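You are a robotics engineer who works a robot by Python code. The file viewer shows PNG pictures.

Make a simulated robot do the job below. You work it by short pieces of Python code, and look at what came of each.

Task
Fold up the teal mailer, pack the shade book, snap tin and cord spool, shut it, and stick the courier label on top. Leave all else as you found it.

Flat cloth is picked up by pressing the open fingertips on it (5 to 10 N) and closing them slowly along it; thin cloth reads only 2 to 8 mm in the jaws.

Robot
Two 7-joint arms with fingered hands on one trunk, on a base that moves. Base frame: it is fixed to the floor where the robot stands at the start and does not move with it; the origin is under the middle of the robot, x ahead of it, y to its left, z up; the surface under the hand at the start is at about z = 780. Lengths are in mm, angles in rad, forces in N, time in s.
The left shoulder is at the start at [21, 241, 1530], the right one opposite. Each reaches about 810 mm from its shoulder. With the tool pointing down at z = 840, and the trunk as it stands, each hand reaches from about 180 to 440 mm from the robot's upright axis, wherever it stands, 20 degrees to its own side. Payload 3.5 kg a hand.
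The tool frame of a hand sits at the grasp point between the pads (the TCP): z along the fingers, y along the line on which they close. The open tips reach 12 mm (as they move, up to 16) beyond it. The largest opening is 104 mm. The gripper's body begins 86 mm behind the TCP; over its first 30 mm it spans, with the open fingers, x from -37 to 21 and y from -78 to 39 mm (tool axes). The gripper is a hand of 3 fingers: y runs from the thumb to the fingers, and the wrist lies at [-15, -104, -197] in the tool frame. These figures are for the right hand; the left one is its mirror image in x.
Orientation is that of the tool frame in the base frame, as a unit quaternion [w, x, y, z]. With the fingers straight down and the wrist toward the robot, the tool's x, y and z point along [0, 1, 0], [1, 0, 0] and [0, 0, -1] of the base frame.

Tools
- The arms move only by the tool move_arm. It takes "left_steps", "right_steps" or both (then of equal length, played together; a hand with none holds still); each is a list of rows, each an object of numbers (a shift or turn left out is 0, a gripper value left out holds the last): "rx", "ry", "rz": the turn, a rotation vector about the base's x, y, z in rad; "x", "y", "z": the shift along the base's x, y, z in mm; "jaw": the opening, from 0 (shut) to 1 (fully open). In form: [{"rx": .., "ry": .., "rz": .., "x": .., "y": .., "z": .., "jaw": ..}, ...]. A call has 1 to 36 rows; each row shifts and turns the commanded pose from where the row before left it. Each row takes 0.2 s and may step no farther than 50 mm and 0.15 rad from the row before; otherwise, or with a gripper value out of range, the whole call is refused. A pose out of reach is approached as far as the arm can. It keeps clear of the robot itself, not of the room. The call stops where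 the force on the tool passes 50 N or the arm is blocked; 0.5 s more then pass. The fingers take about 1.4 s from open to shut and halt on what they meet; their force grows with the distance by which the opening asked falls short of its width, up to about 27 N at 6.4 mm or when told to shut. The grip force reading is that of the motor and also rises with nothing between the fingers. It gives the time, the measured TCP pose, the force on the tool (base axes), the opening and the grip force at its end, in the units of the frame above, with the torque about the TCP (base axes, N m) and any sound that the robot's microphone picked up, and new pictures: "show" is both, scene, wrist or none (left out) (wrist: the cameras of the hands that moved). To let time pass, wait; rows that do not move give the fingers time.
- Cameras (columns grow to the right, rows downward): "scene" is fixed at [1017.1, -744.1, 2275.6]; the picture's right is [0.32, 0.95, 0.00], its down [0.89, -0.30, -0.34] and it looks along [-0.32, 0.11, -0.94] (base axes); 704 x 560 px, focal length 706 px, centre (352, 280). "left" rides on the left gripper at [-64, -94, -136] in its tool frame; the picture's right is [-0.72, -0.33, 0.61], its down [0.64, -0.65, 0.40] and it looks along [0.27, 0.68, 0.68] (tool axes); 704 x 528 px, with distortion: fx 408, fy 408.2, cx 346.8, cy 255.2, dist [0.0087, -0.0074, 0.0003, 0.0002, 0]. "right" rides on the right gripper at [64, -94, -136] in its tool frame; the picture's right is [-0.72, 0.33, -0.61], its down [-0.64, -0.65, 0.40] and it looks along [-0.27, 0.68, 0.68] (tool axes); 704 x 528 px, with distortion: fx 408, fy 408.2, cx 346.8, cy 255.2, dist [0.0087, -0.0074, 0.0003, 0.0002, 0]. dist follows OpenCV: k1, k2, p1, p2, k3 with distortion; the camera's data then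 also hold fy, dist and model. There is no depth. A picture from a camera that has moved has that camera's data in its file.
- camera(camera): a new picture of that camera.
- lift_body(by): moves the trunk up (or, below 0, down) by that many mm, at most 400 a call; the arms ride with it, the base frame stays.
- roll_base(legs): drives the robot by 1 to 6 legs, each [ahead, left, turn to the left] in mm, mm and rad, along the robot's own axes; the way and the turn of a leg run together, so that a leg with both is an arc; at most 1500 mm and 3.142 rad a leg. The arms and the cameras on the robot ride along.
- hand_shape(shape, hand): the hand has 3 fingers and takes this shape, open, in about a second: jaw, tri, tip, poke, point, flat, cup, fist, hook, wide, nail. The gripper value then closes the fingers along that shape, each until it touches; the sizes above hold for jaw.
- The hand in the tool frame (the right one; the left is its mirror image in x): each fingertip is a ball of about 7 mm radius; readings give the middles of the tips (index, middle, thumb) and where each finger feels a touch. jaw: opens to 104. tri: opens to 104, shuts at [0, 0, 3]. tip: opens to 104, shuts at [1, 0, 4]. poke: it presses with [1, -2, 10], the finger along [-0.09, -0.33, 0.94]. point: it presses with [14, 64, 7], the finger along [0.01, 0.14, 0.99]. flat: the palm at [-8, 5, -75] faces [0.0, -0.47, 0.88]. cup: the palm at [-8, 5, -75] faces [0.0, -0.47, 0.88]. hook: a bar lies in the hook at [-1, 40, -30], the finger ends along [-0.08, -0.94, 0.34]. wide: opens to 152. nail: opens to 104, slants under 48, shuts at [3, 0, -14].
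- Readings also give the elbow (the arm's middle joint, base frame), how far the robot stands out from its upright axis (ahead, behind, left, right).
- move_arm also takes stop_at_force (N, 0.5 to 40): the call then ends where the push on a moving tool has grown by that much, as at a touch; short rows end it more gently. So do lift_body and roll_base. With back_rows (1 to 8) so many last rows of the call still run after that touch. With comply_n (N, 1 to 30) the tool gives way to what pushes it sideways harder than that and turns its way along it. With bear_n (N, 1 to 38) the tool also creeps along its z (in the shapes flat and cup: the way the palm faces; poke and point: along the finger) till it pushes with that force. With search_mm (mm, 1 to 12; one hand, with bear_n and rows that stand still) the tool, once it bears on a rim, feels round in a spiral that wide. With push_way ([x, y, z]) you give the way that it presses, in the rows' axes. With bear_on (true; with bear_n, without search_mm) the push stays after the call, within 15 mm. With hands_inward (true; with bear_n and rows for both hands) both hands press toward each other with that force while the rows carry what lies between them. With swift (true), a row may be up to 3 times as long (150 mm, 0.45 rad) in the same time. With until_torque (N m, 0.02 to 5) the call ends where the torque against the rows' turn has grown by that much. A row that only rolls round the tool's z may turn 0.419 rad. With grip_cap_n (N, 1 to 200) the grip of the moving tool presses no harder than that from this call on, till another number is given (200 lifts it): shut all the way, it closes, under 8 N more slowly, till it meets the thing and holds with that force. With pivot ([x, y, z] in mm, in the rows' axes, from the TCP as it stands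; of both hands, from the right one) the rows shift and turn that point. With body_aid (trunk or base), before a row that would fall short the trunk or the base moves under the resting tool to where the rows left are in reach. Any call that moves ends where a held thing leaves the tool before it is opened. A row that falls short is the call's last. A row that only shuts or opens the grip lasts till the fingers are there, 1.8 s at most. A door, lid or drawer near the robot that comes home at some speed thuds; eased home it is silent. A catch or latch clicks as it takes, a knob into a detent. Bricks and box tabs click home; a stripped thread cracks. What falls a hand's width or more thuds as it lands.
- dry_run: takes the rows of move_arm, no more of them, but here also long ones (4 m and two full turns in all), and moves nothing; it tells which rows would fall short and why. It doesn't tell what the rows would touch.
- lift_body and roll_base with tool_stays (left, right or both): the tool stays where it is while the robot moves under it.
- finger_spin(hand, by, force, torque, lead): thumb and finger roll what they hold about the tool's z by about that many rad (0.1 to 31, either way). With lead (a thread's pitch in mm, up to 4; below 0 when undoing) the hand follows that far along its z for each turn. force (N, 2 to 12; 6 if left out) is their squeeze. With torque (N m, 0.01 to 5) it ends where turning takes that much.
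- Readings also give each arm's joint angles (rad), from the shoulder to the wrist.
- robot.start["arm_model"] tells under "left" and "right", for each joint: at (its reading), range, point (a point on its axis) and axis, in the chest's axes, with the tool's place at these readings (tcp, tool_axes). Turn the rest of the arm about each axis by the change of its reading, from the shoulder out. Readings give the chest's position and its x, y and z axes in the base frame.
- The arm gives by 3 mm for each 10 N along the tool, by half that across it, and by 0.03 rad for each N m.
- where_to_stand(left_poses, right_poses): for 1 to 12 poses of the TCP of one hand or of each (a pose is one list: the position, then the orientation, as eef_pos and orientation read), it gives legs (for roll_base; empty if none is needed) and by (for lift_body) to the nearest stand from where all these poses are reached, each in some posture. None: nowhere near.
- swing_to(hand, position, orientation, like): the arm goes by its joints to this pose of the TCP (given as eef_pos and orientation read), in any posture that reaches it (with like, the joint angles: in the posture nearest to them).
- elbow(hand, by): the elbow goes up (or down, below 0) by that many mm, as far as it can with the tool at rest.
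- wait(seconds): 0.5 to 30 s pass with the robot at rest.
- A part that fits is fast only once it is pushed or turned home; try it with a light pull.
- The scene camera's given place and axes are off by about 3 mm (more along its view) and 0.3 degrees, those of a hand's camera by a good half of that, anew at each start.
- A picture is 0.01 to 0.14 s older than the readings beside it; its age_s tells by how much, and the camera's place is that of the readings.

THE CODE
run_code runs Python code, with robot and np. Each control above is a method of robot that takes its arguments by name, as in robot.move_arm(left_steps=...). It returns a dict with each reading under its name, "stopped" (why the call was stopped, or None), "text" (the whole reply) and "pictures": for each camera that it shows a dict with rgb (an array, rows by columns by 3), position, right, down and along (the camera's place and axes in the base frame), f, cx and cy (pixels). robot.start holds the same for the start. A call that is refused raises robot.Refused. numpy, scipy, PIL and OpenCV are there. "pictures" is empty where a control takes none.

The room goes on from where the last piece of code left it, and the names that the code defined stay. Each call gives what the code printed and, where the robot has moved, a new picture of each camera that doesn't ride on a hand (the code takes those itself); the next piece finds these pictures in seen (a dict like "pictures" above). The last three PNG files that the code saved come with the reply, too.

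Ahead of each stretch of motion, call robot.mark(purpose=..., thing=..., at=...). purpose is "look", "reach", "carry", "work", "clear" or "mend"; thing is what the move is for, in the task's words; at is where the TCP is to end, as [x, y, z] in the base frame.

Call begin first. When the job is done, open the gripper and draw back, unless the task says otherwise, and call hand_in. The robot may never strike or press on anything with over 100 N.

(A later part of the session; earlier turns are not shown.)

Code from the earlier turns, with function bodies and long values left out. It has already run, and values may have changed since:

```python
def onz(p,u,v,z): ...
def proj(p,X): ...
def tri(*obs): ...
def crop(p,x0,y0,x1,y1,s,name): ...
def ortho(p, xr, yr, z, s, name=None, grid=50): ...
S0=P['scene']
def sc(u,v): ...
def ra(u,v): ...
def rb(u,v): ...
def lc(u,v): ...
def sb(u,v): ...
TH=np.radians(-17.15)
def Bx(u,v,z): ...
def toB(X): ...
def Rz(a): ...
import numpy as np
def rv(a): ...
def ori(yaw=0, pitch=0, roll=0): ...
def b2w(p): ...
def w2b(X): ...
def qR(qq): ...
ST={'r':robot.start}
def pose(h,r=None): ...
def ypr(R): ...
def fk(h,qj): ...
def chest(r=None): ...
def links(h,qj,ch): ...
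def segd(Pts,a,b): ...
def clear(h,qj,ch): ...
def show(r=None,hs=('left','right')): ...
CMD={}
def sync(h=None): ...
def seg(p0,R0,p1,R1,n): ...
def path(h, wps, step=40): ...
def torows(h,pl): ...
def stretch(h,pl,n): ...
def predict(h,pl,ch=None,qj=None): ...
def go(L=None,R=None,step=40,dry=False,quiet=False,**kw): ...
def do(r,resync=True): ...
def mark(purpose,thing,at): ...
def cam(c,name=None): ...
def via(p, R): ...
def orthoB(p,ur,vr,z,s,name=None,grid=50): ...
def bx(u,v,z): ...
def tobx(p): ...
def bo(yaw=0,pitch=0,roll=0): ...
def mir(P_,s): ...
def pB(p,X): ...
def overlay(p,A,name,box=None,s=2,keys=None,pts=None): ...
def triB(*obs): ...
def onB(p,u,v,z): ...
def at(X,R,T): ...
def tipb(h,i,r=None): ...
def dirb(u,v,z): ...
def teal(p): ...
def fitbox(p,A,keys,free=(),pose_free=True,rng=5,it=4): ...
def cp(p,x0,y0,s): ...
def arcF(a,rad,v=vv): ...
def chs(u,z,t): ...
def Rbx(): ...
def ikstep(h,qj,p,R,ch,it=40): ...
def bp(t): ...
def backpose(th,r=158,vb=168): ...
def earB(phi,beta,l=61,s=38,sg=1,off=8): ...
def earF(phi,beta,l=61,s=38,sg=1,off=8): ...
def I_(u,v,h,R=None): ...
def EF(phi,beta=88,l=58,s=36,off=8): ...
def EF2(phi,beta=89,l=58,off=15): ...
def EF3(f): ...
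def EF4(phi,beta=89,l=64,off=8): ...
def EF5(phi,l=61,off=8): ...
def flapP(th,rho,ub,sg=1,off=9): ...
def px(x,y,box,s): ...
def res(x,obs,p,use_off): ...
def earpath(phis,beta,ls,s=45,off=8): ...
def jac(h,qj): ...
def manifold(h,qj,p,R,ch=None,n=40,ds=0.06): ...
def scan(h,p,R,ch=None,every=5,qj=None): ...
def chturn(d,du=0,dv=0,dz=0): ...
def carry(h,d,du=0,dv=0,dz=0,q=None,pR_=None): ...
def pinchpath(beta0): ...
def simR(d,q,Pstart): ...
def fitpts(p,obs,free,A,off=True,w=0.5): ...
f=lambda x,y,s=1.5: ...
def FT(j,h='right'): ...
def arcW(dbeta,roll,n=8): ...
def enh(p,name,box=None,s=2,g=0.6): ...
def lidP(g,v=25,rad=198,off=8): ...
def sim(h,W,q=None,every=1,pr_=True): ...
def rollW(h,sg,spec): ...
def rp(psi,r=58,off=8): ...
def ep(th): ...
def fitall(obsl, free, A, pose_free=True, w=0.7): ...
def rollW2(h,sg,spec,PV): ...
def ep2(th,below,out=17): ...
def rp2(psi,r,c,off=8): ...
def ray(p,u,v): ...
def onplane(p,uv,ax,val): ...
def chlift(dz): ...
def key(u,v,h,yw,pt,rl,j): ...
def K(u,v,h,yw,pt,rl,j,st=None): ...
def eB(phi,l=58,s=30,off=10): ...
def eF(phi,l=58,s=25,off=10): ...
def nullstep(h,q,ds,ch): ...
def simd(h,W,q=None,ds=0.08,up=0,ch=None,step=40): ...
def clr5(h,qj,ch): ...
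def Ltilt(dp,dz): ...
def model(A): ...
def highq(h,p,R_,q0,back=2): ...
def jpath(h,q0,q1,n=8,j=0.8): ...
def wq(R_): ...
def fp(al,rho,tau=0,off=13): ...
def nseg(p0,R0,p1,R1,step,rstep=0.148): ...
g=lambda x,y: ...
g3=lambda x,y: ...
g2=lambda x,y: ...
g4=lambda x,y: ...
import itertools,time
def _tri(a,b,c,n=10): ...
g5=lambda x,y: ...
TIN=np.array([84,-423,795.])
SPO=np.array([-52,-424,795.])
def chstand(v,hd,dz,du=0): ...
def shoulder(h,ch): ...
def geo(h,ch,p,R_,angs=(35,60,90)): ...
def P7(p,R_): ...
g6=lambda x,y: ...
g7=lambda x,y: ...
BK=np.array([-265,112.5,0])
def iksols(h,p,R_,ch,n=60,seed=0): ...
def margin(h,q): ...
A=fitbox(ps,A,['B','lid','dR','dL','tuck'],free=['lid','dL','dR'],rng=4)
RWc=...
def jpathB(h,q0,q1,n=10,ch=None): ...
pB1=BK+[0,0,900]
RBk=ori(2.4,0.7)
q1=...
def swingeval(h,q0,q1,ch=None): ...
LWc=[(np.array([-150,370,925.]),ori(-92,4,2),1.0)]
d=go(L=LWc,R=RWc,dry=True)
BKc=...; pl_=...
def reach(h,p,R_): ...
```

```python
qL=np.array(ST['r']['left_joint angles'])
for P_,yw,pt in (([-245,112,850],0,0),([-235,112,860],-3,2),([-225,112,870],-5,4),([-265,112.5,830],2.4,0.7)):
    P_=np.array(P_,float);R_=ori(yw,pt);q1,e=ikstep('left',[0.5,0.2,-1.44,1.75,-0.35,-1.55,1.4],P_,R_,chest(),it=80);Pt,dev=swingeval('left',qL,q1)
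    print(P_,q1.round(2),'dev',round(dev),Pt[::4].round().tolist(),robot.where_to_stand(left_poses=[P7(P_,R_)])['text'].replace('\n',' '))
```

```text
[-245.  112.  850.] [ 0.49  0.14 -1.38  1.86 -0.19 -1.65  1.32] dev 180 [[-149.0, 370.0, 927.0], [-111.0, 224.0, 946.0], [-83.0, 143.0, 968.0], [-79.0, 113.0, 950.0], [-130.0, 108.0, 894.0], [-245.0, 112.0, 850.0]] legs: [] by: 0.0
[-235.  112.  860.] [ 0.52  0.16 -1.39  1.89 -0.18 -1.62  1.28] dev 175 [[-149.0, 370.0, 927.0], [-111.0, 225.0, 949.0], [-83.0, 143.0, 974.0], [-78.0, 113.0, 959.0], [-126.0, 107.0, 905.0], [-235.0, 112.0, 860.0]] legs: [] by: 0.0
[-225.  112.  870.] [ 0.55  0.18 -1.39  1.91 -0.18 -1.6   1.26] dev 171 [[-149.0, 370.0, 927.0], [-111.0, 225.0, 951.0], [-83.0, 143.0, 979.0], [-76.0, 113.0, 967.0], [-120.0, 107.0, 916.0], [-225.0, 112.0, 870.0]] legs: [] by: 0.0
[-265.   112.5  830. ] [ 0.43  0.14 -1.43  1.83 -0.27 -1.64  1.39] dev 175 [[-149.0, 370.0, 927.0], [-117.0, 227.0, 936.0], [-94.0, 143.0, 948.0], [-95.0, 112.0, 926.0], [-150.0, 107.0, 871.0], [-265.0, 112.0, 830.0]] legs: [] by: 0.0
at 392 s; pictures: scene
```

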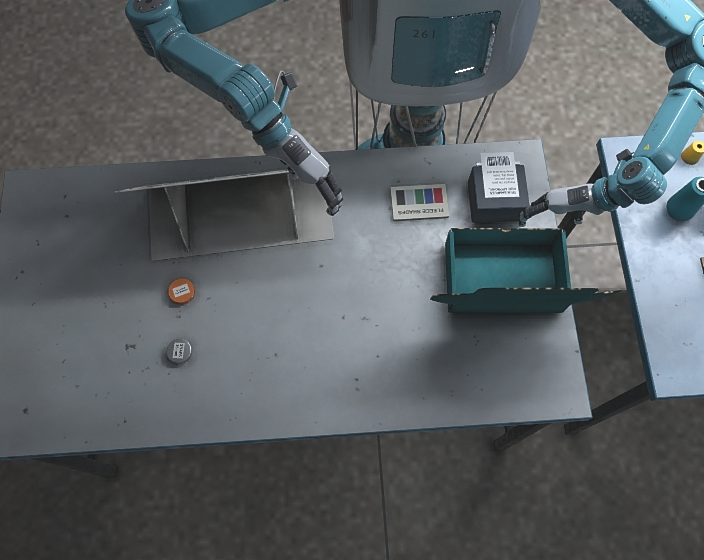

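```python
P_=np.array([-245,112,850.]);R_=ori(0,0.7);q1,e=ikstep('left',[0.5,0.2,-1.44,1.75,-0.35,-1.55,1.4],P_,R_,chest(),it=80)
mark('reach','shade book',BK+[0,0,791])
try:
    r=robot.swing_to(hand='left',position=[float(x) for x in b2w(P_)],orientation=wq(R_),like=[float(x) for x in q1]);ST['r']=r;sync('left');show(r,('left',))
except robot.Refused as e: print('refused',e)
pl_=cam('left');overlay(pl_,None,'l.png',s=1.5,pts=BKc)
```

```text
t 395.8 stopped: None {}
L [-244.4  111.3  850.5] ypr [-0.1  0.9  0.1] F [0.2 1.  0.3] w 103.9 gf 0.2 jaw el [-418.  396. 1006.] clr 142
   tips [[-186.2, 105.4, 847.8], [-185.2, 122.1, 847.1], [-304.2, 111.4, 847.2]] q [0.44, 0.14, -1.35, 1.87, -0.25, -1.64, 1.27]
   extra {'stops so far': 1}
at 396 s; pictures: scene, l.png
```

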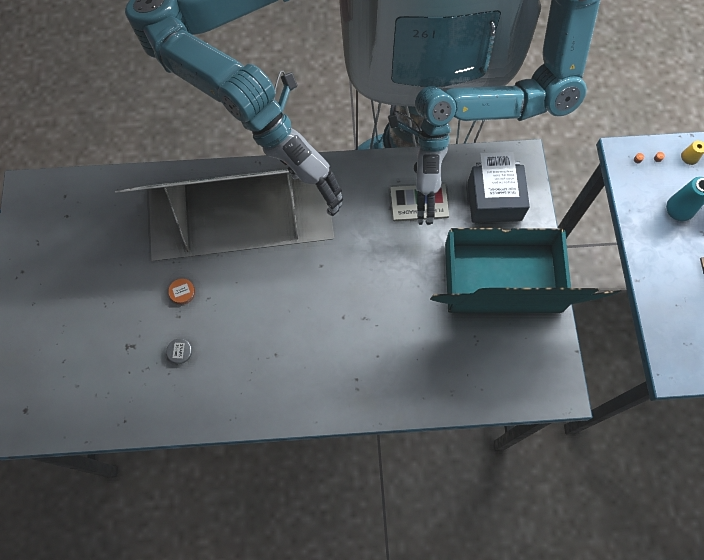

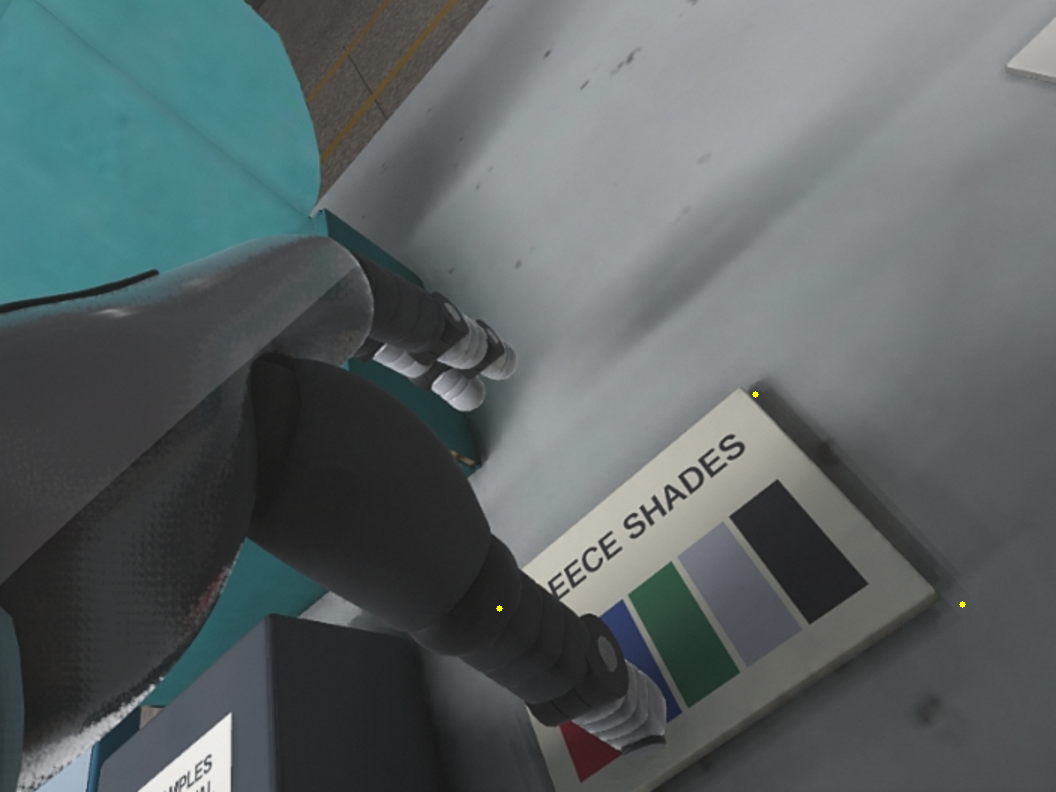

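```python
ps=seen['scene']
for z in (789.5,792): print([onB(pl_,*g2(*xy),z).round(1) for xy in ((742,388),(936,590),(665,768),(524,571))])
print('bottom',onB(pl_,*g2(937,599),780).round(1),onB(pl_,*g2(680,771),780).round(1))
enh(ps,'s.png',box=(380,175,460,230),s=12,g=0.9);enh(pl_,'l.png',box=(420,230,660,528),s=3.5,g=0.8)
```

```text
[array([-214.9,   52.2,  789.5]), array([-298.6,   49. ,  789.5]), array([-301. ,  140.7,  789.5]), array([-219. ,  162.1,  789.5])]
[array([-216.5,   52.1,  792. ]), array([-299.1,   49. ,  792. ]), array([-301.5,  139.5,  792. ]), array([-220.6,  160.6,  792. ])]
bottom [-298.4   50.4  780. ] [-301.8  140.9  780. ]
at 396 s; pictures: s.png, l.png
```

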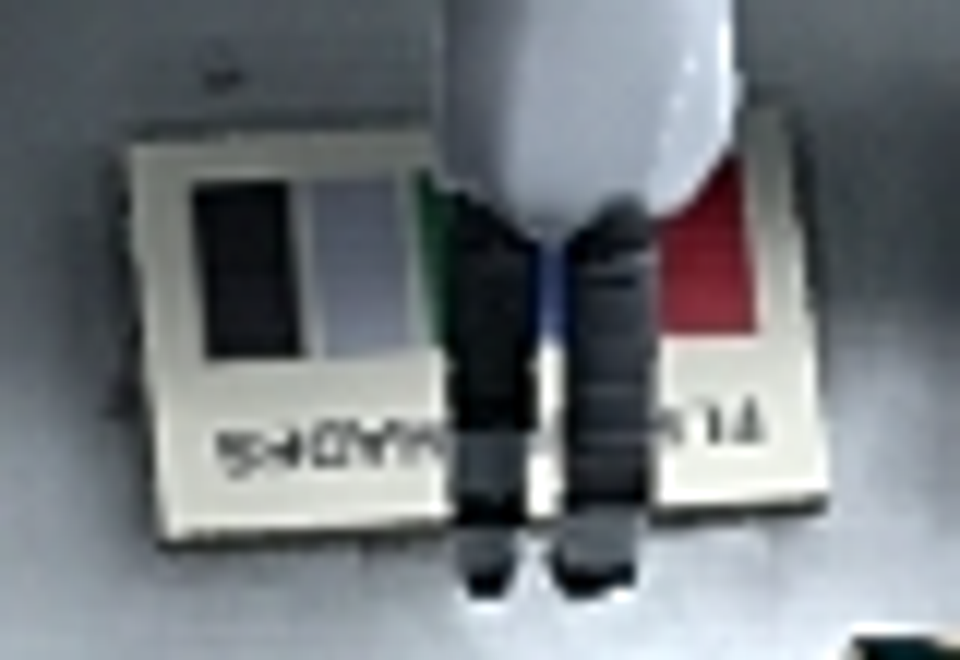

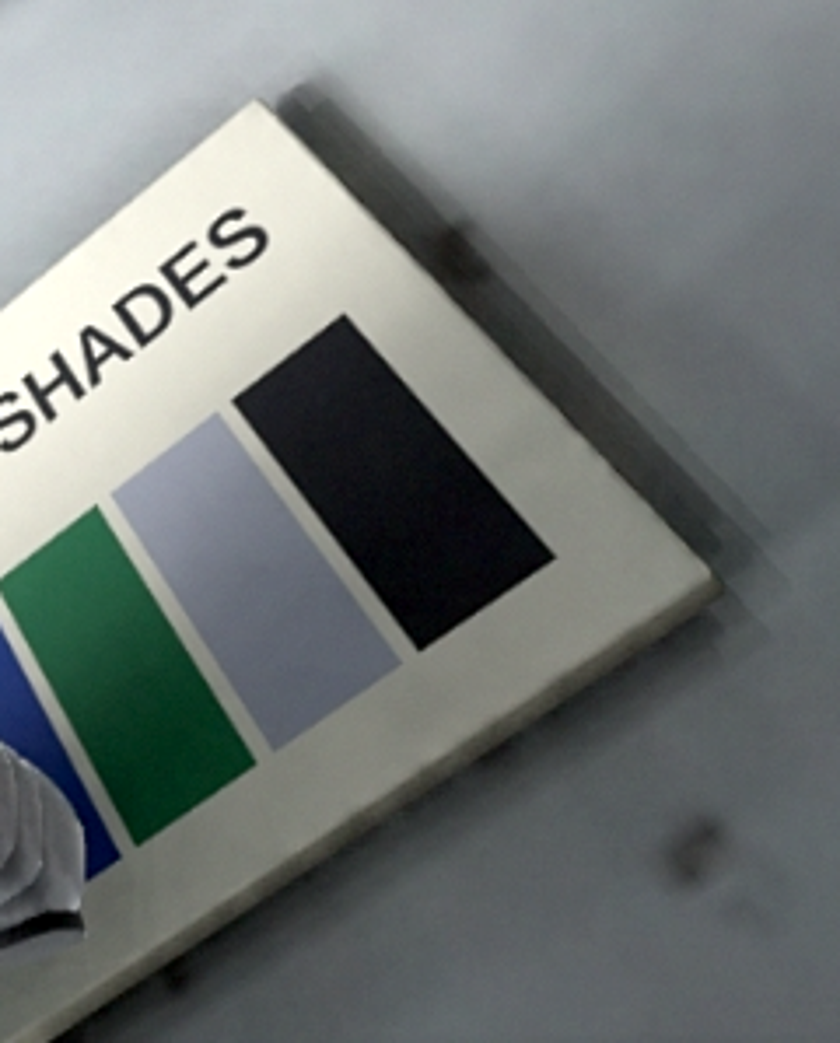

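```python
g8=lambda x,y:px(x,y,(380,175),12)
print([onB(ps,*g8(*xy),789.5).round(1) for xy in ((130,148),(165,530),(828,490))])
BK=np.array([-260,114,0.]);RBk=ori(2,0.7)
LW=[(BK+[0,0,818],RBk,1.0),(BK+[0,0,800],RBk,1.0)]
d=go(L=LW+[(BK+[0,0,790],RBk,1.0)],dry=True)
if 'every row is in reach' in d['text']:
    r=go(L=LW,quiet=True)
    r=go(L=[(BK+[0,0,789],RBk,1.0,4)],stop_at_force=3)
    pl_=cam('left');enh(pl_,'l.png',s=1.5,g=0.9)
```

```text
[array([-304.2,   48.8,  789.5]), array([-221.7,   51.6,  789.5]), array([-226.5,  180.2,  789.5])]
left pred clr [138, 135, 133] maxerr 0 elbow [-438.  396. 1001.] q [ 0.37  0.14 -1.39  1.7  -0.32 -1.49  1.39] sh-wr 427
3 rows; every row is in reach
left fingertips at the last pose, as now bent (base frame): [[428.0, -379.0, 787.0], [433.0, -363.0, 786.0], [316.0, -343.0, 787.0]]
t 398.0 stopped: stopped in row 3 (left hand): the force on the tool changed by as much as was asked; the commanded pose now lies on the row's line, as far along as the tool got {}
L [-260.5  114.1  790. ] ypr [ 1.9  0.5 -0.3] F [-1.   0.1  0.3] w 103.9 gf 0.0 jaw el [-437.  396.  999.] clr 136
   tips [[-202.2, 110.3, 787.0], [-200.9, 127.2, 786.7], [-320.4, 112.1, 787.1]] q [0.37, 0.14, -1.39, 1.72, -0.32, -1.5, 1.39]
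   extra {'left_touch': [None, [8.6, 63.3, 12.2], None], "left joints allow a turn about the tool's z of": [1.571, -0.524], 'stops so far': 1, 'stopped in row 3 (left hand)': "the force on the tool changed by as much as was asked; the commanded pose now lies on the row's line, as far along as the tool got"}
at 398 s; pictures: scene, l.png
```

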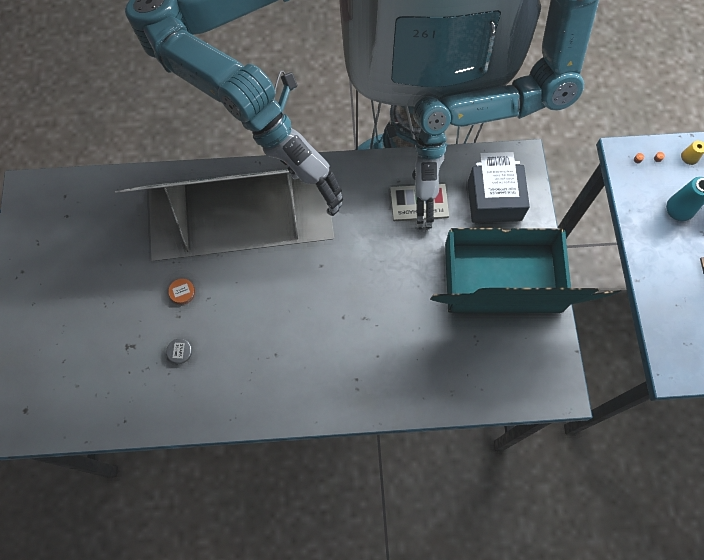

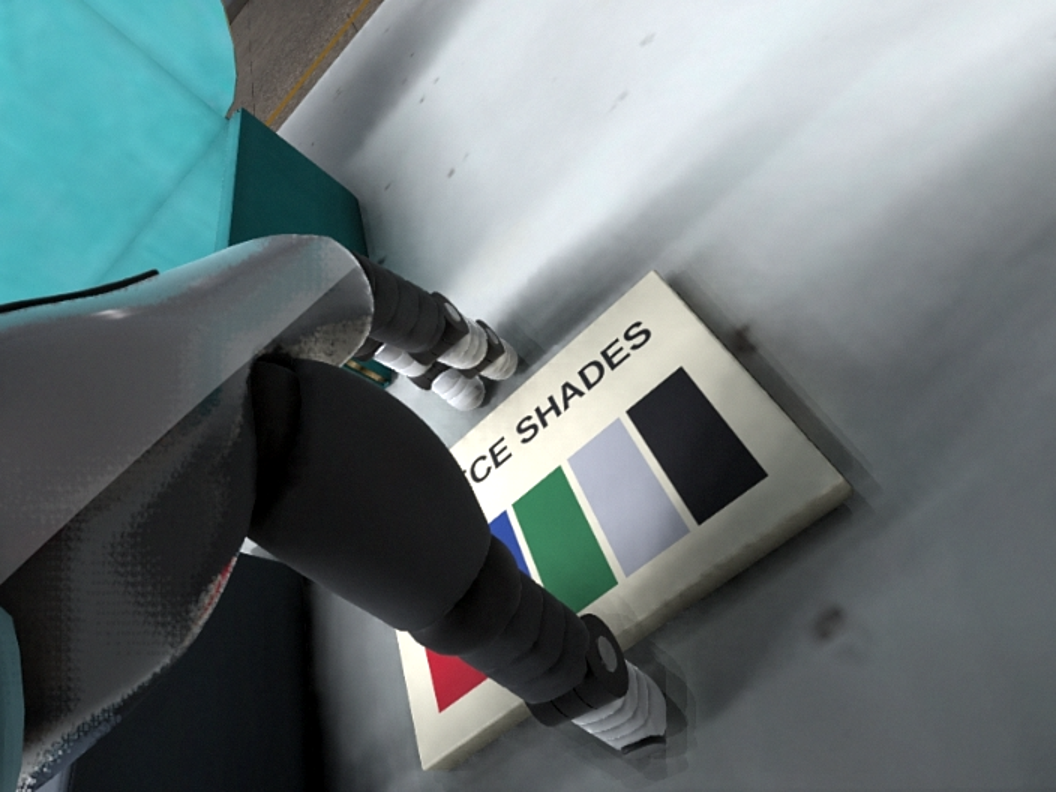

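```python
p,R=CMD['left']
r=go(L=[(p+[0,0,0.8],R,0.6),(None,None,0.6),(None,None,0.6)],grip_cap_n=18)
if 78<r['left_width']<90:
    mark('carry','shade book',bx(0,-30,796))
    r=go(L=[(p+[2,0,12],R,None),(p+[10,0,35],R,None)])
pl_=cam('left');enh(pl_,'l.png',s=1.5,g=0.9)
```

```text
t 399.3 stopped: None {}
L [-260.5  114.3  790.5] ypr [ 1.9  0.5 -0.3] F [-0.1  0.6  0.5] w 80.9 gf 17.6 jaw el [-437.  396.  999.] clr 136
   tips [[-213.5, 109.4, 786.5], [-213.1, 127.2, 787.6], [-307.8, 112.9, 787.1]] q [0.37, 0.14, -1.39, 1.72, -0.32, -1.5, 1.39]
   extra {'left_mean force': [-0.31, 0.08, -0.24], 'left_touch': [[-5.5, 43.1, 3.5], [11.1, 43.6, 5.4], [0.2, -42.1, 3.0]], 'right_mean force': [0.05, -0.28, 0.25], "left joints allow a turn about the tool's z of": [1.571, -0.524], 'stops so far': 1}
t 400.1 stopped: None {}
L [-249.7  117.   824.6] ypr [ 1.9  0.5 -0.3] F [-0.1 -0.8  0. ] w 81.3 gf 18.2 jaw el [-429.  399. 1000.] clr 140
   tips [[-202.8, 112.1, 820.5], [-202.3, 129.9, 821.6], [-297.0, 115.5, 821.2]] q [0.4, 0.15, -1.35, 1.82, -0.28, -1.58, 1.32]
   extra {'left_touch': [[-6.1, 42.0, 4.4], [10.9, 42.6, 4.5], [0.0, -41.6, 3.5]], "left joints allow a turn about the tool's z of": [4.538, -0.524], 'stops so far': 1}
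at 400 s; pictures: scene, l.png
```

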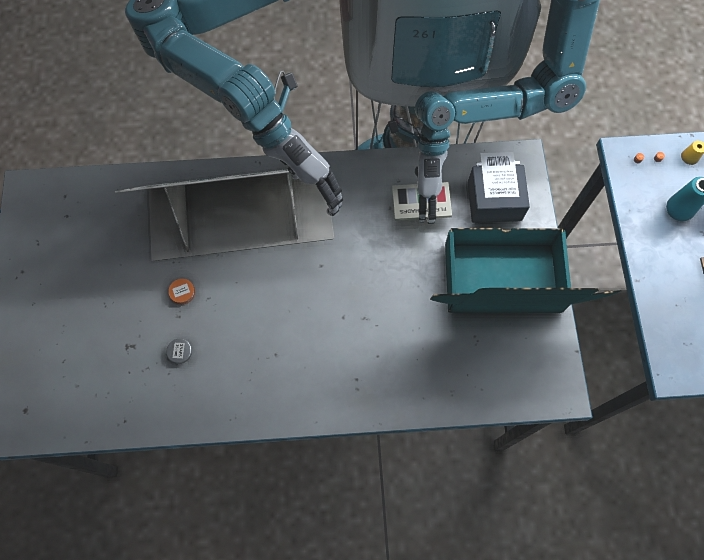

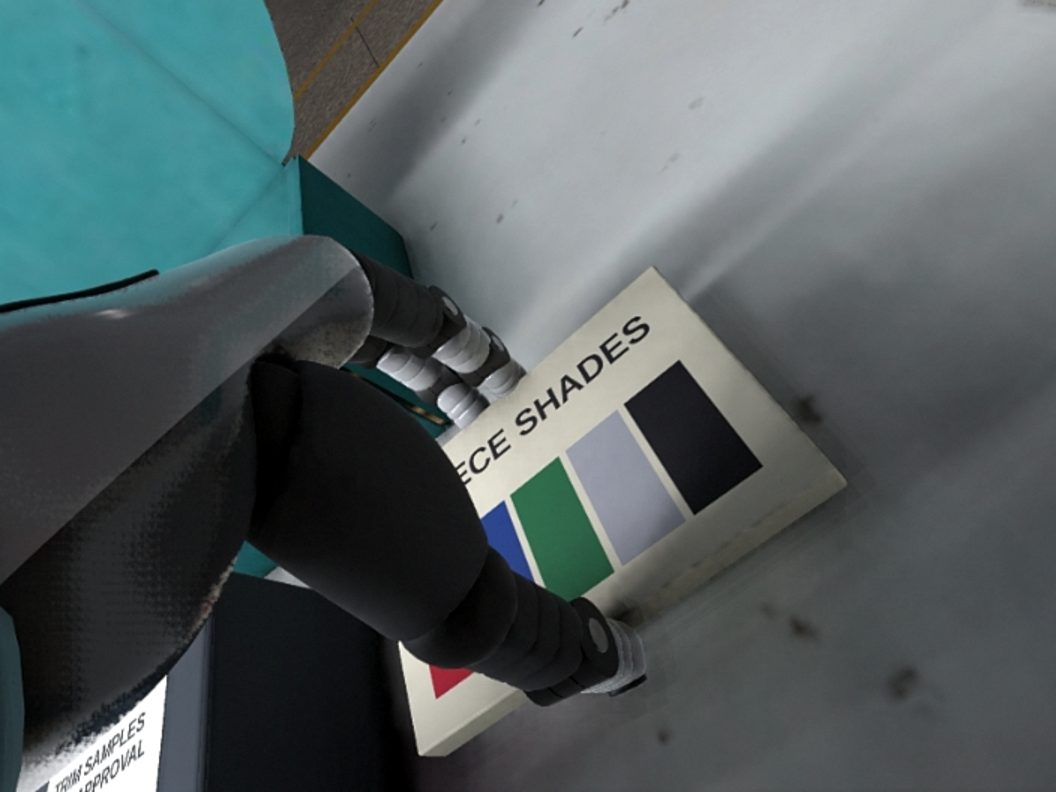

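```python
Rp=bo(0,0.5);PP=bx(1,-33,0)
LW=[(np.array([-232,117,862.]),ori(1.5,0.5),None),(np.array([-200,130,892.]),ori(1,0.5),None),(np.array([-135,190,902.]),ori(-1,0.5),None),(PP+[-8,-8,895],Rp,None),(PP+[0,0,872],Rp,None),(PP+[0,0,840],Rp,None)]
simd('left',LW,ds=0.03)
d=go(L=LW+[(PP+[0,0,793],Rp,None)],dry=True)
if 'every row is in reach' in d['text']:
    r=go(L=LW)
    pl_=cam('left');overlay(pl_,A,'l.png',s=1.5,keys=['base','F','oR','iR','B'])
```

```text
clr,elz,wr_u,err [(138, 1005, -348, 0), (139, 1007, -339, 0), (142, 1010, -322, 0), (145, 1014, -306, 0), (161, 1017, -285, 0), (179, 1021, -263, 0), (198, 1026, -241, 0), (228, 1032, -213, 0), (260, 1039, -185, 0), (271, 1036, -177, 0), (276, 1029, -177, 0)] [ 0.51  0.29 -0.82  1.59  0.07 -1.19  0.76]
left pred clr [138, 139, 142, 145, 161, 179, 198, 228, 260, 271, 276, 280, 284] maxerr 0 elbow [-376.  463. 1043.] q [ 0.6   0.34 -1.04  1.43  0.1  -1.03  0.96] sh-wr 476
13 rows; every row is in reach
left fingertips at the last pose, as now bent (base frame): [[638.0, -301.0, 790.0], [645.0, -286.0, 790.0], [551.0, -265.0, 790.0]]
t 402.7 stopped: None {}
L [-71.5 255.1 840.9] ypr [-1.9  0.6  0.3] F [ 0.9  0.4 -0.5] w 81.3 gf 18.1 jaw el [-370.  475. 1050.] clr 275
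   tips [[-25.0, 247.1, 836.9], [-23.3, 264.8, 838.2], [-118.8, 256.9, 837.4]] q [0.62, 0.38, -1.01, 1.6, 0.15, -1.19, 0.93]
   extra {'left_touch': [[-6.6, 43.2, 3.2], [11.3, 43.0, 4.4], [-0.3, -42.3, 3.2]], "left joints allow a turn about the tool's z of": [2.094, -1.92], 'stops so far': 1}
at 403 s; pictures: scene, l.png
```

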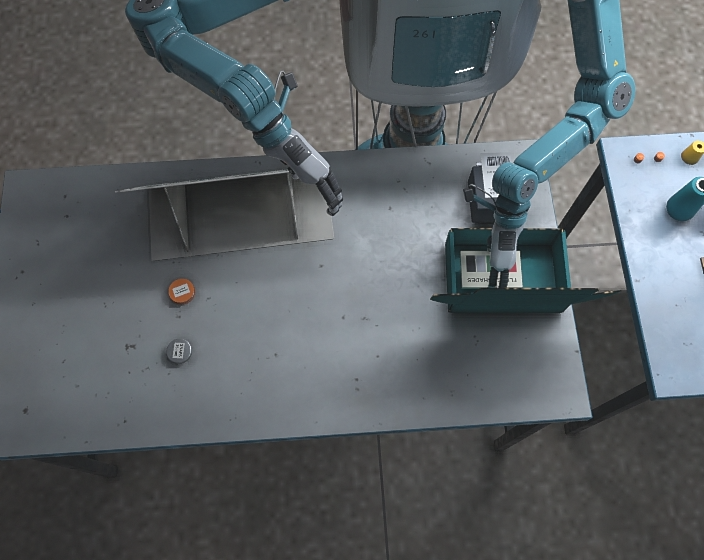

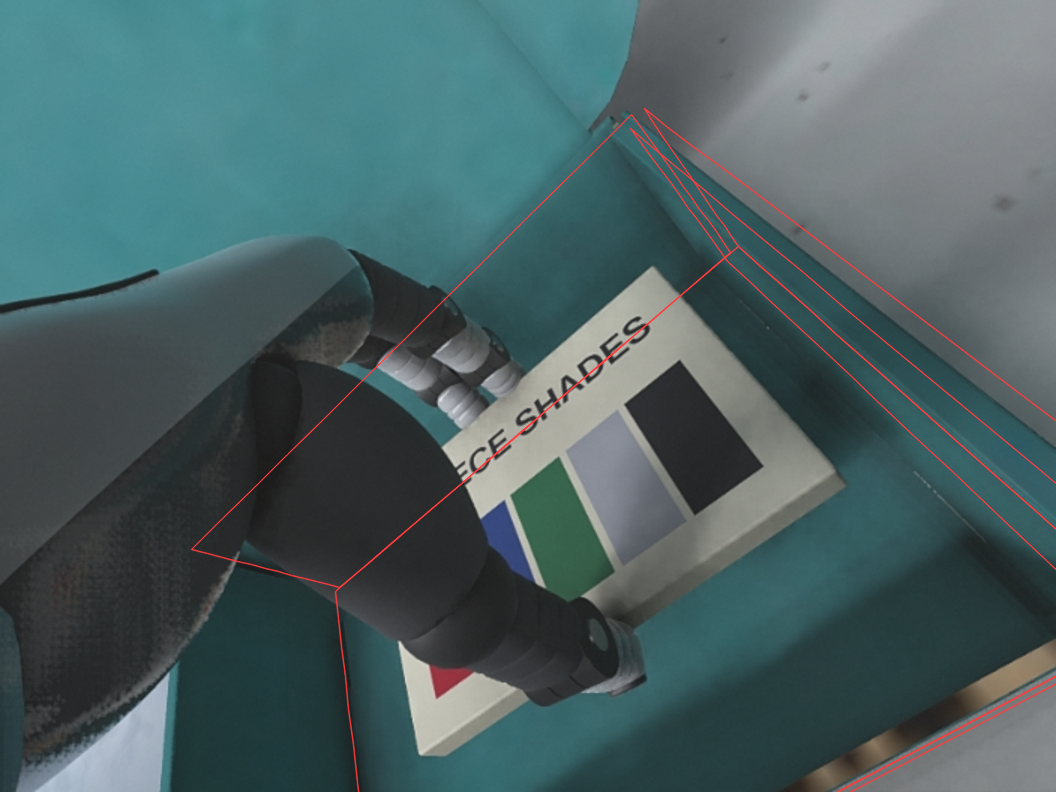

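```python
PP=bx(3,-28,0)
r=go(L=[(PP+[0,0,818],Rp,None),(PP+[0,0,802],Rp,None)],quiet=True)
r=go(L=[(PP+[0,0,790],Rp,None,4)],stop_at_force=3)
if r['stopped'] and pose('left')[0][2]<797:
    p,R=CMD['left'];mark('clear','shade book',p+[0,0,150])
    r=go(L=[(p+[0,0,0.5],R,0.9),(p+[0,0,1],R,0.9),(p+[0,0,20],R,0.9),(p+[-2,0,65],R,0.88),(p+[-6,0,110],R,0.85)])
pl_=cam('left');overlay(pl_,A,'l.png',s=1.5,keys=['base','F','oR','iR','B'])
```

```text
t 405.0 stopped: stopped in row 3 (left hand): the force on the tool changed by as much as was asked; the commanded pose now lies on the row's line, as far along as the tool got {}
L [-69.8 260.7 795.1] ypr [-1.9  0.7  0.2] F [-0.2  0.8  1.1] w 80.9 gf 17.9 jaw el [-377.  468. 1043.] clr 289
   tips [[-23.3, 252.8, 791.2], [-21.6, 270.4, 792.4], [-117.1, 262.5, 791.5]] q [0.6, 0.36, -1.04, 1.45, 0.1, -1.03, 0.96]
   extra {'left_touch': [[-6.0, 43.3, 4.3], [10.7, 42.3, 4.0], [0.2, -41.6, 2.5]], "left joints allow a turn about the tool's z of": [1.745, -1.571], 'stops so far': 1, 'stopped in row 3 (left hand)': "the force on the tool changed by as much as was asked; the commanded pose now lies on the row's line, as far along as the tool got"}
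t 407.7 stopped: None {}
L [-73.3 260.3 906.6] ypr [-1.8  0.7  0.2] F [ 0.5 -0.2  0. ] w 88.1 gf 0.0 jaw el [-359.  489. 1068.] clr 273
   tips [[-24.3, 253.3, 903.8], [-23.3, 269.3, 902.8], [-121.1, 261.7, 901.5]] q [0.7, 0.43, -0.98, 1.78, 0.24, -1.37, 0.92]
   extra {"left joints allow a turn about the tool's z of": [2.443, -1.396], 'stops so far': 1}
at 408 s; pictures: scene, l.png
```

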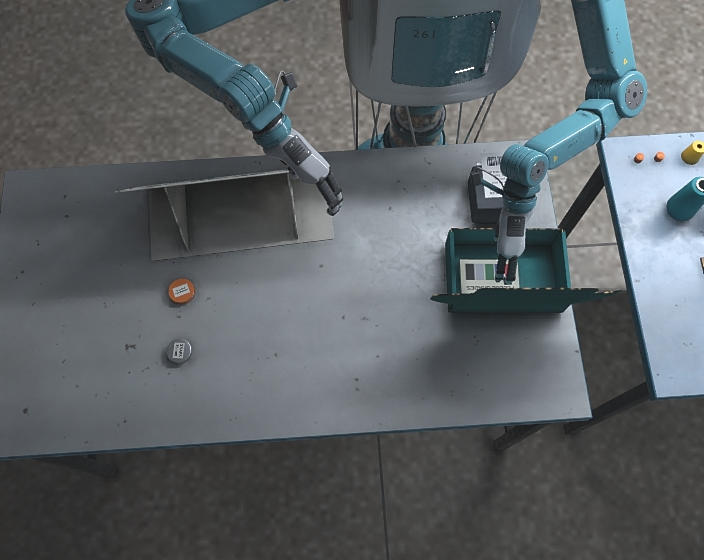

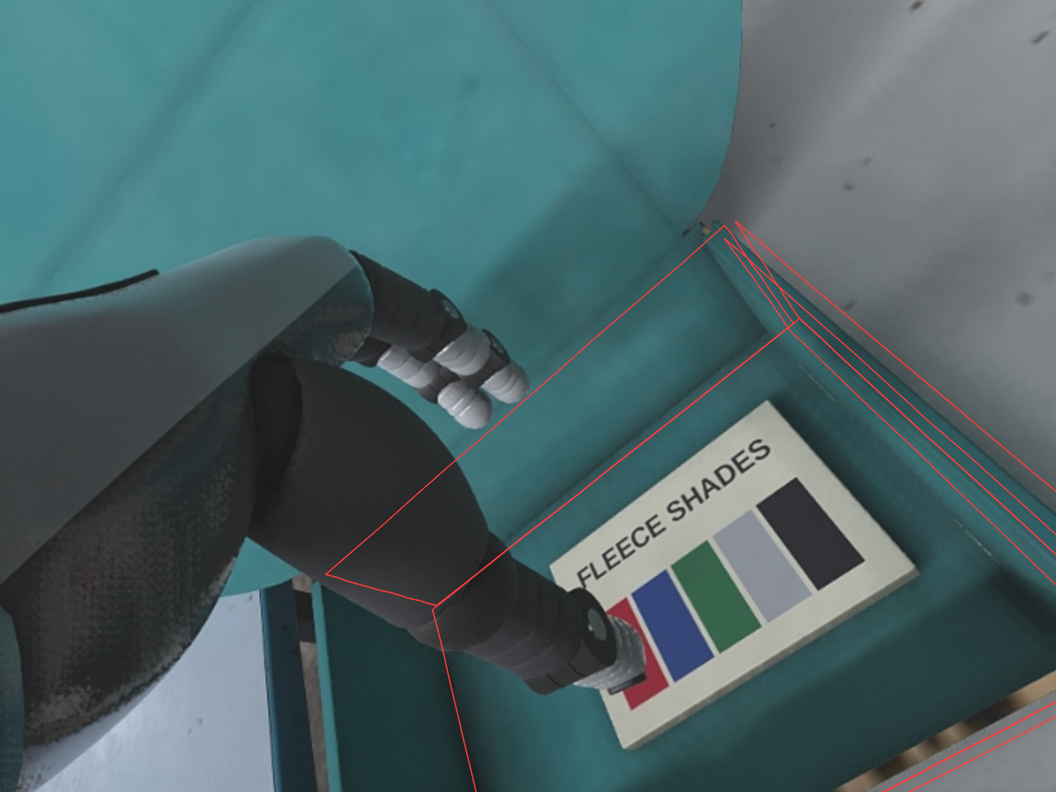

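```python
CH110=chest();AX=w2b([*ST['r']['robot x, y, heading'][:2],0]);HD0=np.degrees(ST['r']['robot x, y, heading'][2]-TH);print(AX,HD0)
def chat(dz):  # dz: trunk relative to the present height
    c,A_=CH110;f=A_[:,0]*np.array([1,1,0]);return (c+f*(-0.255*dz)+[0,0,dz],rv(A_[:,1]*np.radians(-0.041*dz))@A_)
def chstand(v,hd,dz,du=0):
    c,A_=chat(dz);Rt=Rz(np.radians(hd));ax=np.array([-567+0.04*(137-v)+du,v,0]);return (ax+Rt@(c-AX),Rt@A_)
g5s=[('spool',(326,603),806),('tin',(319,843),806)]
print([(n,onB(S0 if False else ps,*g5(*xy),z).round(1)) for n,xy,z in g5s])
res_=[]
for v,hd,dz in itertools.product((-350,-400,-450,-500),(-12,-6,0),(-110,-70,-30,0)):
    ch=chstand(v,hd,dz);b=[]
    for h,T,angs,yws in (('right',TIN,(60,90,115),(10,20,30,45,60,70)),('left',SPO,(40,55),(-100,-90,-80,-70))):
        best=None
        for yw,pt in itertools.product(yws,(-10,0,10)):
            g_=geo(h,ch,T,ori(yw,pt),angs=angs)
            if g_ and (best is None or min(g_[0])>best[0]): best=(min(g_[0]),g_[0],g_[1],yw,pt)
        b.append(best)
    if all(b): res_.append((min(b[0][0],b[1][0]),v,hd,dz,b))
res_.sort(key=lambda x:-x[0])
for x in res_[:12]: print(x)
```

```text
[-567.16718087  134.12050157    0.        ] 2.997942460268665
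[('spool', array([ -54. , -425.8,  806. ])), ('tin', array([  82.1, -422.2,  806. ]))]
(74, -450, -6, -110, [(87, [87, 93, 91], 546, 45, 10), (74, [76, 74], 485, -100, -10)])
(72, -400, -6, -110, [(88, [89, 92, 88], 560, 60, 10), (72, [76, 72], 504, -100, -10)])
(66, -500, -6, -110, [(66, [66, 73, 73], 551, 30, 10), (72, [76, 72], 471, -100, -10)])
(64, -350, -6, -110, [(76, [78, 81, 76], 555, 60, 10), (64, [69, 64], 527, -100, -10)])
(64, -400, -12, -110, [(64, [64, 69, 67], 560, 45, 10), (76, [76, 76], 479, -100, -10)])
(58, -500, 0, -110, [(118, [118, 123, 120], 557, 60, 10), (58, [68, 58], 495, -100, -10)])
(57, -350, -12, -110, [(57, [57, 61, 58], 553, 45, 10), (75, [76, 75], 503, -100, -10)])
(57, -450, 0, -110, [(116, [116, 120, 117], 544, 60, 10), (57, [66, 57], 510, -100, -10)])
(55, -500, 0, -70, [(67, [67, 71, 70], 553, 30, 10), (55, [65, 55], 520, -100, -10)])
(54, -350, -6, -70, [(54, [58, 59, 54], 555, 45, 10), (56, [61, 56], 539, -90, -10)])
(53, -400, 0, -110, [(108, [110, 113, 108], 535, 60, 10), (53, [59, 53], 518, -90, -10)])
(52, -450, 0, -70, [(87, [88, 91, 87], 548, 45, 10), (52, [60, 52], 534, -100, -10)])
at 408 s; pictures: none, as the robot has not moved
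```

```python
TIN=np.array([83,-422.5,795.]);SPO=np.array([-53,-425,795.])
chS=chstand(-450,-4,-110)
for h,T,yw,pt in (('left',SPO,-95,-8),('right',TIN,50,8)):
    R_=ori(yw,pt);S=iksols(h,T,R_,chS,n=50);S=[q for q in S if margin(h,q)>0.1];S.sort(key=lambda q:(np.sign(q[5]),links(h,q,chS)['el'][2]));print(h,len(S))
    for q in S[::2]: print('  ',q.round(2),'el',links(h,q,chS)['el'].round(),clr5(h,q,chS),'m',round(margin(h,q),2))
q0_=[q for q in iksols('left',SPO,ori(-95,-8),chS,n=30) if margin('left',q)>0.1][0]
for a,e in manifold('left',q0_,SPO,ori(-95,-8),chS,n=70)[::6]: print(a.round(2),links('left',a,chS)['el'].round(),round(clear('left',a,chS)))
```

```text
left 16
   [ 0.7  -0.11 -0.32  1.37  0.57 -1.74 -1.16] el [-285. -254.  936.] [-31, -43, 87, 75, 82] m 0.26
   [ 0.74 -0.01 -0.45  1.37  0.71 -1.68 -1.07] el [-275. -230.  940.] [-40, -44, 87, 75, 82] m 0.33
   [ 0.76  0.02 -0.5   1.37  0.76 -1.65 -1.04] el [-272. -221.  943.] [-42, -44, 87, 75, 82] m 0.36
   [ 0.81  0.1  -0.63  1.37  0.89 -1.57 -0.96] el [-261. -199.  952.] [-48, -43, 87, 75, 82] m 0.43
   [ 0.92  0.22 -0.86  1.37  1.09 -1.43 -0.87] el [-241. -168.  975.] [-50, -36, 87, 75, 82] m 0.58
   [ 0.97  0.26 -0.94  1.37  1.15 -1.37 -0.84] el [-235. -160.  985.] [-48, -44, 87, 75, 82] m 0.63
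   [ 1.18  0.36 -1.31  1.37  1.41 -1.14 -0.77] el [-208. -135. 1033.] [-45, -31, 87, 75, 82] m 0.76
   [ 0.67 -0.23 -0.16  1.37 -2.75  1.81  1.86] el [-295. -286.  937.] [-19, -42, 87, 75, 82] m 0.11
right 15
   [ 0.88 -0.23 -0.23  0.91  0.45 -1.02 -0.67] el [-256. -618.  977.] [65, 46, 162, 209, 120] m 0.17
   [ 0.88 -0.24 -0.23  0.91  0.44 -1.02 -0.68] el [-256. -618.  977.] [65, 46, 162, 209, 120] m 0.16
   [ 0.89 -0.2  -0.3   0.91  0.49 -1.   -0.64] el [-254. -625.  978.] [72, 52, 162, 209, 120] m 0.2
   [ 0.91 -0.16 -0.4   0.91  0.57 -0.97 -0.58] el [-249. -637.  979.] [81, 60, 162, 209, 120] m 0.24
   [ 0.98 -0.03 -0.71  0.91  0.78 -0.88 -0.43] el [-235. -666.  990.] [110, 79, 162, 209, 120] m 0.37
   [ 1.08  0.05 -0.98  0.91  0.97 -0.77 -0.31] el [-221. -686. 1007.] [130, 90, 162, 209, 120] m 0.45
   [ 1.14  0.09 -1.14  0.91  1.08 -0.7  -0.25] el [-213. -695. 1020.] [139, 95, 162, 209, 120] m 0.49
   [ 0.96 -0.06 -0.65  0.91 -2.4   0.9   2.68] el [-238. -660.  987.] [104, 75, 162, 209, 120] m 0.32
[ 1.9   0.08 -2.55  1.37 -0.22  0.44  1.74] [-163. -206. 1205.] 75
[ 1.85  0.15 -2.43  1.37 -0.49  0.47  1.93] [-162. -189. 1192.] 73
[ 1.78  0.22 -2.3   1.37 -0.76  0.53  2.1 ] [-164. -172. 1175.] 68
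[ 1.69  0.28 -2.13  1.37 -1.01  0.62  2.24] [-167. -155. 1152.] 58
[ 1.57  0.34 -1.94  1.37 -1.23  0.74  2.33] [-174. -141. 1123.] 35
[ 1.44  0.37 -1.71  1.37 -1.43  0.88  2.38] [-184. -132. 1091.] 4
[ 1.29  0.37 -1.48  1.37 -1.61  1.03  2.39] [-197. -131. 1057.] -30
[ 1.14  0.34 -1.24  1.37 -1.78  1.18  2.36] [-213. -138. 1024.] -45
[ 1.    0.28 -1.01  1.37 -1.94  1.33  2.32] [-230. -153.  993.] -46
[ 0.88  0.19 -0.79  1.37 -2.12  1.47  2.25] [-248. -177.  967.] -48
[ 0.79  0.07 -0.58  1.37 -2.3   1.61  2.15] [-265. -208.  948.] -47
[ 0.72 -0.06 -0.38  1.37 -2.5   1.72  2.03] [-281. -243.  937.] -42
[ 0.68 -0.21 -0.19  1.37 -2.71  1.8   1.89] [-293. -280.  936.] -42
at 408 s; pictures: none, as the robot has not moved
```

```python
pC=np.array([-94,290,1135.]);RC=ori(-85,0)
qL=np.array(ST['r']['left_joint angles'])
qc,e=ikstep('left',[1.9,0.2,-2.2,1.6,-0.2,0.2,1.7],pC,RC,chest(),it=80)
m=manifold('left',qc,pC,RC,chest(),n=60)
for a,e in m[::10]: print(a.round(2),links('left',a,chest())['el'].round())
qc=min((a for a,e in m),key=lambda a:abs(a[2]+1.9));print('pick',qc.round(2));jpathB('left',qL,qc,n=6)
print('drive clr L',[round(clear('left',qc,chstand(134-584*t,-4*t,0))) for t in np.linspace(0,1,9)],'R',[round(clear('right',ST['r']['right_joint angles'],chstand(134-584*t,-4*t,0))) for t in np.linspace(0,1,9)])
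print('low',round(clear('left',qc,chS)),links('left',qc,chS)['tcp'].round(),round(clear('right',ST['r']['right_joint angles'],chS)))
qs,e=ikstep('left',[1.87,0.12,-2.45,1.4,-0.4,0.45,1.9],SPO+[0,0,60],ori(-95,-8),chS,it=80);print(qs.round(2));jpathB('left',qc,qs,n=6,ch=chS)
```

```text
[ 2.34  0.49 -2.53  1.59 -0.17  0.8   1.79] [-314.  516. 1446.]
[ 2.18  0.63 -2.23  1.59 -0.54  0.87  2.06] [-311.  549. 1404.]
[ 1.94  0.72 -1.87  1.59 -0.86  1.01  2.27] [-307.  569. 1353.]
[ 1.67  0.74 -1.47  1.59 -1.13  1.2   2.4 ] [-301.  573. 1298.]
[ 1.4   0.68 -1.06  1.59 -1.36  1.42  2.48] [-295.  560. 1240.]
[ 1.17  0.52 -0.67  1.59 -1.6   1.68  2.5 ] [-288.  524. 1185.]
[ 1.03  0.28 -0.32  1.59 -1.89  1.97  2.45] [-281.  465. 1142.]
pick [ 1.97  0.72 -1.91  1.59 -0.84  1.    2.25]
0.0 tcp [-75. 260. 908.] cam [-173.  199. 1042.] wr [-181.  278. 1103.] el [-359.  491. 1067.] clr 273
0.17 tcp [  15.  217. 1008.] cam [-139.  189. 1092.] wr [-160.  278. 1134.] el [-323.  505. 1110.] clr 275
0.33 tcp [  39.  166. 1106.] cam [-133.  190. 1138.] wr [-139.  287. 1165.] el [-297.  518. 1158.] clr 288
0.5 tcp [  13.  127. 1163.] cam [-143.  211. 1169.] wr [-120.  304. 1200.] el [-283.  531. 1210.] clr 312
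0.67 tcp [ -32.  128. 1169.] cam [-154.  255. 1192.] wr [-103.  328. 1239.] el [-280.  544. 1262.] clr 285
0.83 tcp [ -69.  183. 1146.] cam [-160.  315. 1223.] wr [ -92.  359. 1283.] el [-289.  556. 1312.] clr 301
1.0 tcp [ -94.  290. 1135.] cam [-166.  378. 1271.] wr [ -88.  395. 1332.] el [-307.  568. 1358.] clr 383
drive clr L [383, 314, 250, 195, 156, 143, 140, 136, 133] R [124, 119, 114, 110, 105, 101, 119, 167, 229]
low 114 [ -46. -328.  990.] 211
[ 2.02  0.16 -2.46  1.47 -0.39  0.51  1.93]
0.0 tcp [ -46. -328.  990.] cam [-101. -235. 1131.] wr [ -17. -223. 1186.] el [-221.  -36. 1228.] clr 114
0.17 tcp [ -51. -356.  968.] cam [-100. -261. 1109.] wr [ -16. -252. 1163.] el [-207.  -59. 1231.] clr 100
0.33 tcp [ -55. -379.  945.] cam [-101. -284. 1088.] wr [ -16. -277. 1141.] el [-195.  -83. 1234.] clr 87
0.5 tcp [ -58. -397.  922.] cam [-103. -304. 1066.] wr [ -19. -300. 1120.] el [-185. -108. 1237.] clr 76
0.67 tcp [ -59. -411.  899.] cam [-106. -321. 1044.] wr [ -22. -320. 1100.] el [-178. -134. 1240.] clr 69
0.83 tcp [ -58. -420.  876.] cam [-109. -335. 1023.] wr [ -27. -337. 1081.] el [-173. -160. 1242.] clr 67
1.0 tcp [ -53. -425.  855.] cam [-110. -346. 1003.] wr [ -31. -351. 1065.] el [-170. -186. 1244.] clr 72
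at 408 s; pictures: none, as the robot has not moved
```

```python
LW=[(np.array([-90,270,1000.]),ori(-25,0),0.85),(pC,RC,0.85)]
q=simd('left',LW,ds=0.03)
print('drive clr L',[round(clear('left',q,chstand(134-584*t,-4*t,0))) for t in np.linspace(0,1,9)],'low',round(clear('left',q,chS)))
d=go(L=LW,dry=True)
if 'every row is in reach' in d['text']:
    mark('reach','cord spool',SPO)
    r=go(L=LW);q=r['left_joint angles']
    print('drive clr L',[round(clear('left',q,chstand(134-584*t,-4*t,0))) for t in np.linspace(0,1,9)],'low',round(clear('left',q,chS)),r['stands out'])
    pr_=cam('right','r.png');pl_=cam('left','l.png')
```

```text
clr,elz,wr_u,err [(290, 1078, -183, 0), (310, 1092, -181, 0), (334, 1105, -178, 0), (355, 1114, -171, 0), (359, 1123, -161, 0), (362, 1131, -151, 0), (364, 1139, -140, 0), (368, 1148, -127, 0), (372, 1157, -115, 0), (377, 1166, -102, 0), (383, 1177, -88, 0)] [ 1.14  0.49 -0.62  1.59  1.5  -1.72 -0.64]
drive clr L [383, 314, 250, 195, 155, 143, 140, 107, 85] low -45
left pred clr [290, 310, 334, 355, 359, 362, 364, 368, 372, 377, 383] maxerr 0 elbow [-291.  539. 1203.] q [ 1.24  0.58 -0.8   1.59  1.62 -1.59 -0.64] sh-wr 447
11 rows; every row is in reach
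left fingertips at the last pose, as now bent (base frame): [[569.0, -288.0, 1130.0], [585.0, -292.0, 1130.0], [595.0, -194.0, 1131.0]]
t 410.4 stopped: None {}
L [ -92.4  288.  1134.2] ypr [-85.4  -0.2   0.1] F [ 0.4 -0.7  0.2] w 88.9 gf 0.2 jaw el [-290.  535. 1198.] clr 383
   tips [[-94.0, 235.9, 1129.7], [-76.9, 238.0, 1129.4], [-96.5, 339.9, 1131.6]] q [1.23, 0.56, -0.76, 1.59, 1.61, -1.61, -0.64]
   extra {"left joints allow a turn about the tool's z of": [2.094, -3.84], 'stops so far': 1}
drive clr L [383, 314, 251, 195, 157, 144, 141, 136, 108] low -17 [542.0, 240.0, 463.0, 597.0]
at 410 s; pictures: scene, r.png, l.png
```

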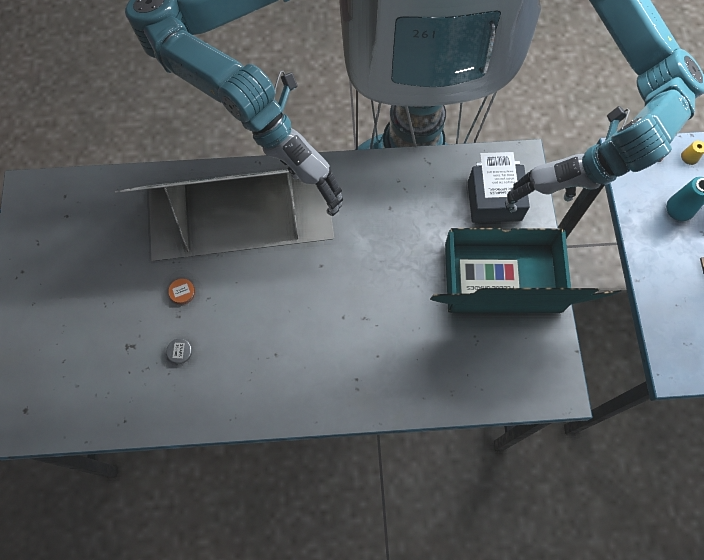

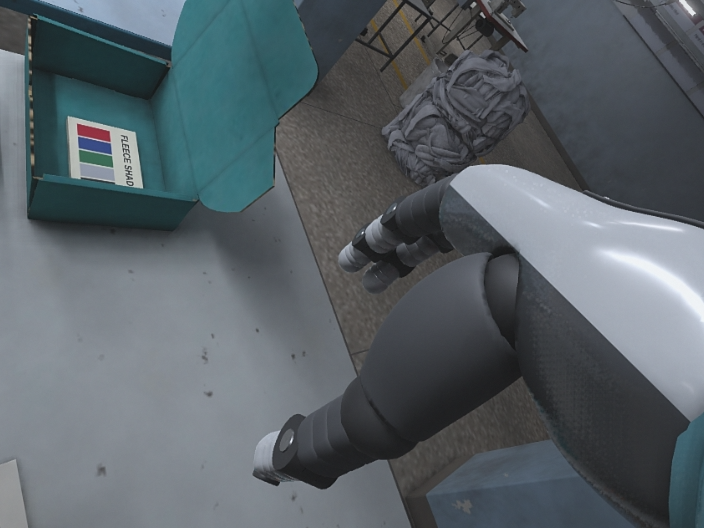

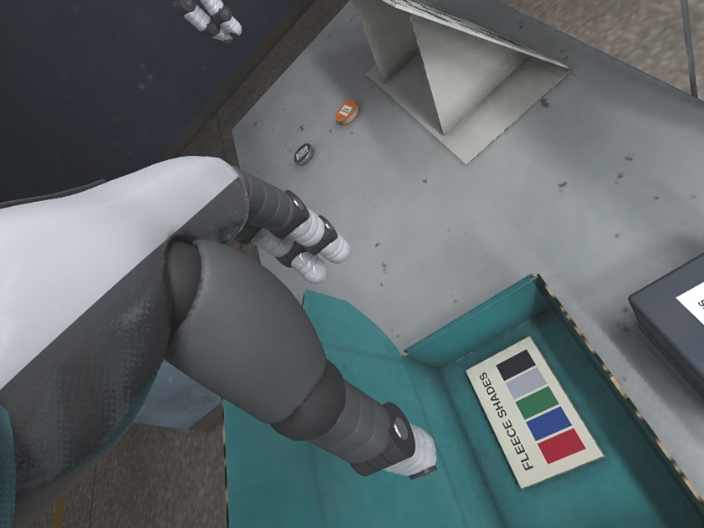

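```python
wall=[onB(pl_,*uv,0).round() for uv in ((213,118),(270,65),(330,8))];print(wall,[onB(pl_,*uv,780).round() for uv in ((232,130),(345,5))])
if max(w[1] for w in wall)<-1300:
    mark('reach','snap tin',TIN)
    r=do(robot.roll_base(legs=[[13,-584,float(np.radians(-4))]]))
    print(w2b([*r['robot x, y, heading'][:2],0]).round(),np.degrees(r['robot x, y, heading'][2]-TH),chest()[0].round())
```

```text
[array([ 1212., -3257.,     0.]), array([  484., -3115.,     0.]), array([ -159., -3005.,     0.])] [array([ 290., -837.,  780.]), array([-198., -865.,  780.])]
t 413.8 stopped: None {}
L [ -58.9 -323.6 1135.2] ypr [-89.4  -0.1  -0. ] F [-0.9  0.3  0.5] w 88.9 gf 0.0 jaw el [-239.  -66. 1200.] clr 106
   tips [[-64.2, -375.5, 1130.8], [-47.0, -374.6, 1130.5], [-59.4, -271.6, 1132.5]] q [1.23, 0.56, -0.76, 1.59, 1.6, -1.61, -0.64]
R [-108.8 -725.  1154.9] ypr [40.9  4.9  0.3] F [ 0.8 -0.8 -0.2] w 84.1 gf 0.1 jaw el [-409. -970. 1261.] clr 224
   tips [[-75.7, -688.3, 1154.5], [-65.1, -701.2, 1155.1], [-145.8, -758.4, 1147.5]] q [1.22, 1.31, -0.89, 2.08, 1.61, -1.13, 0.02]
   extra {'stops so far': 1}
[-542. -441.    0.] -1.4711283417517569 [-516. -443. 1287.]
at 414 s; pictures: scene
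```

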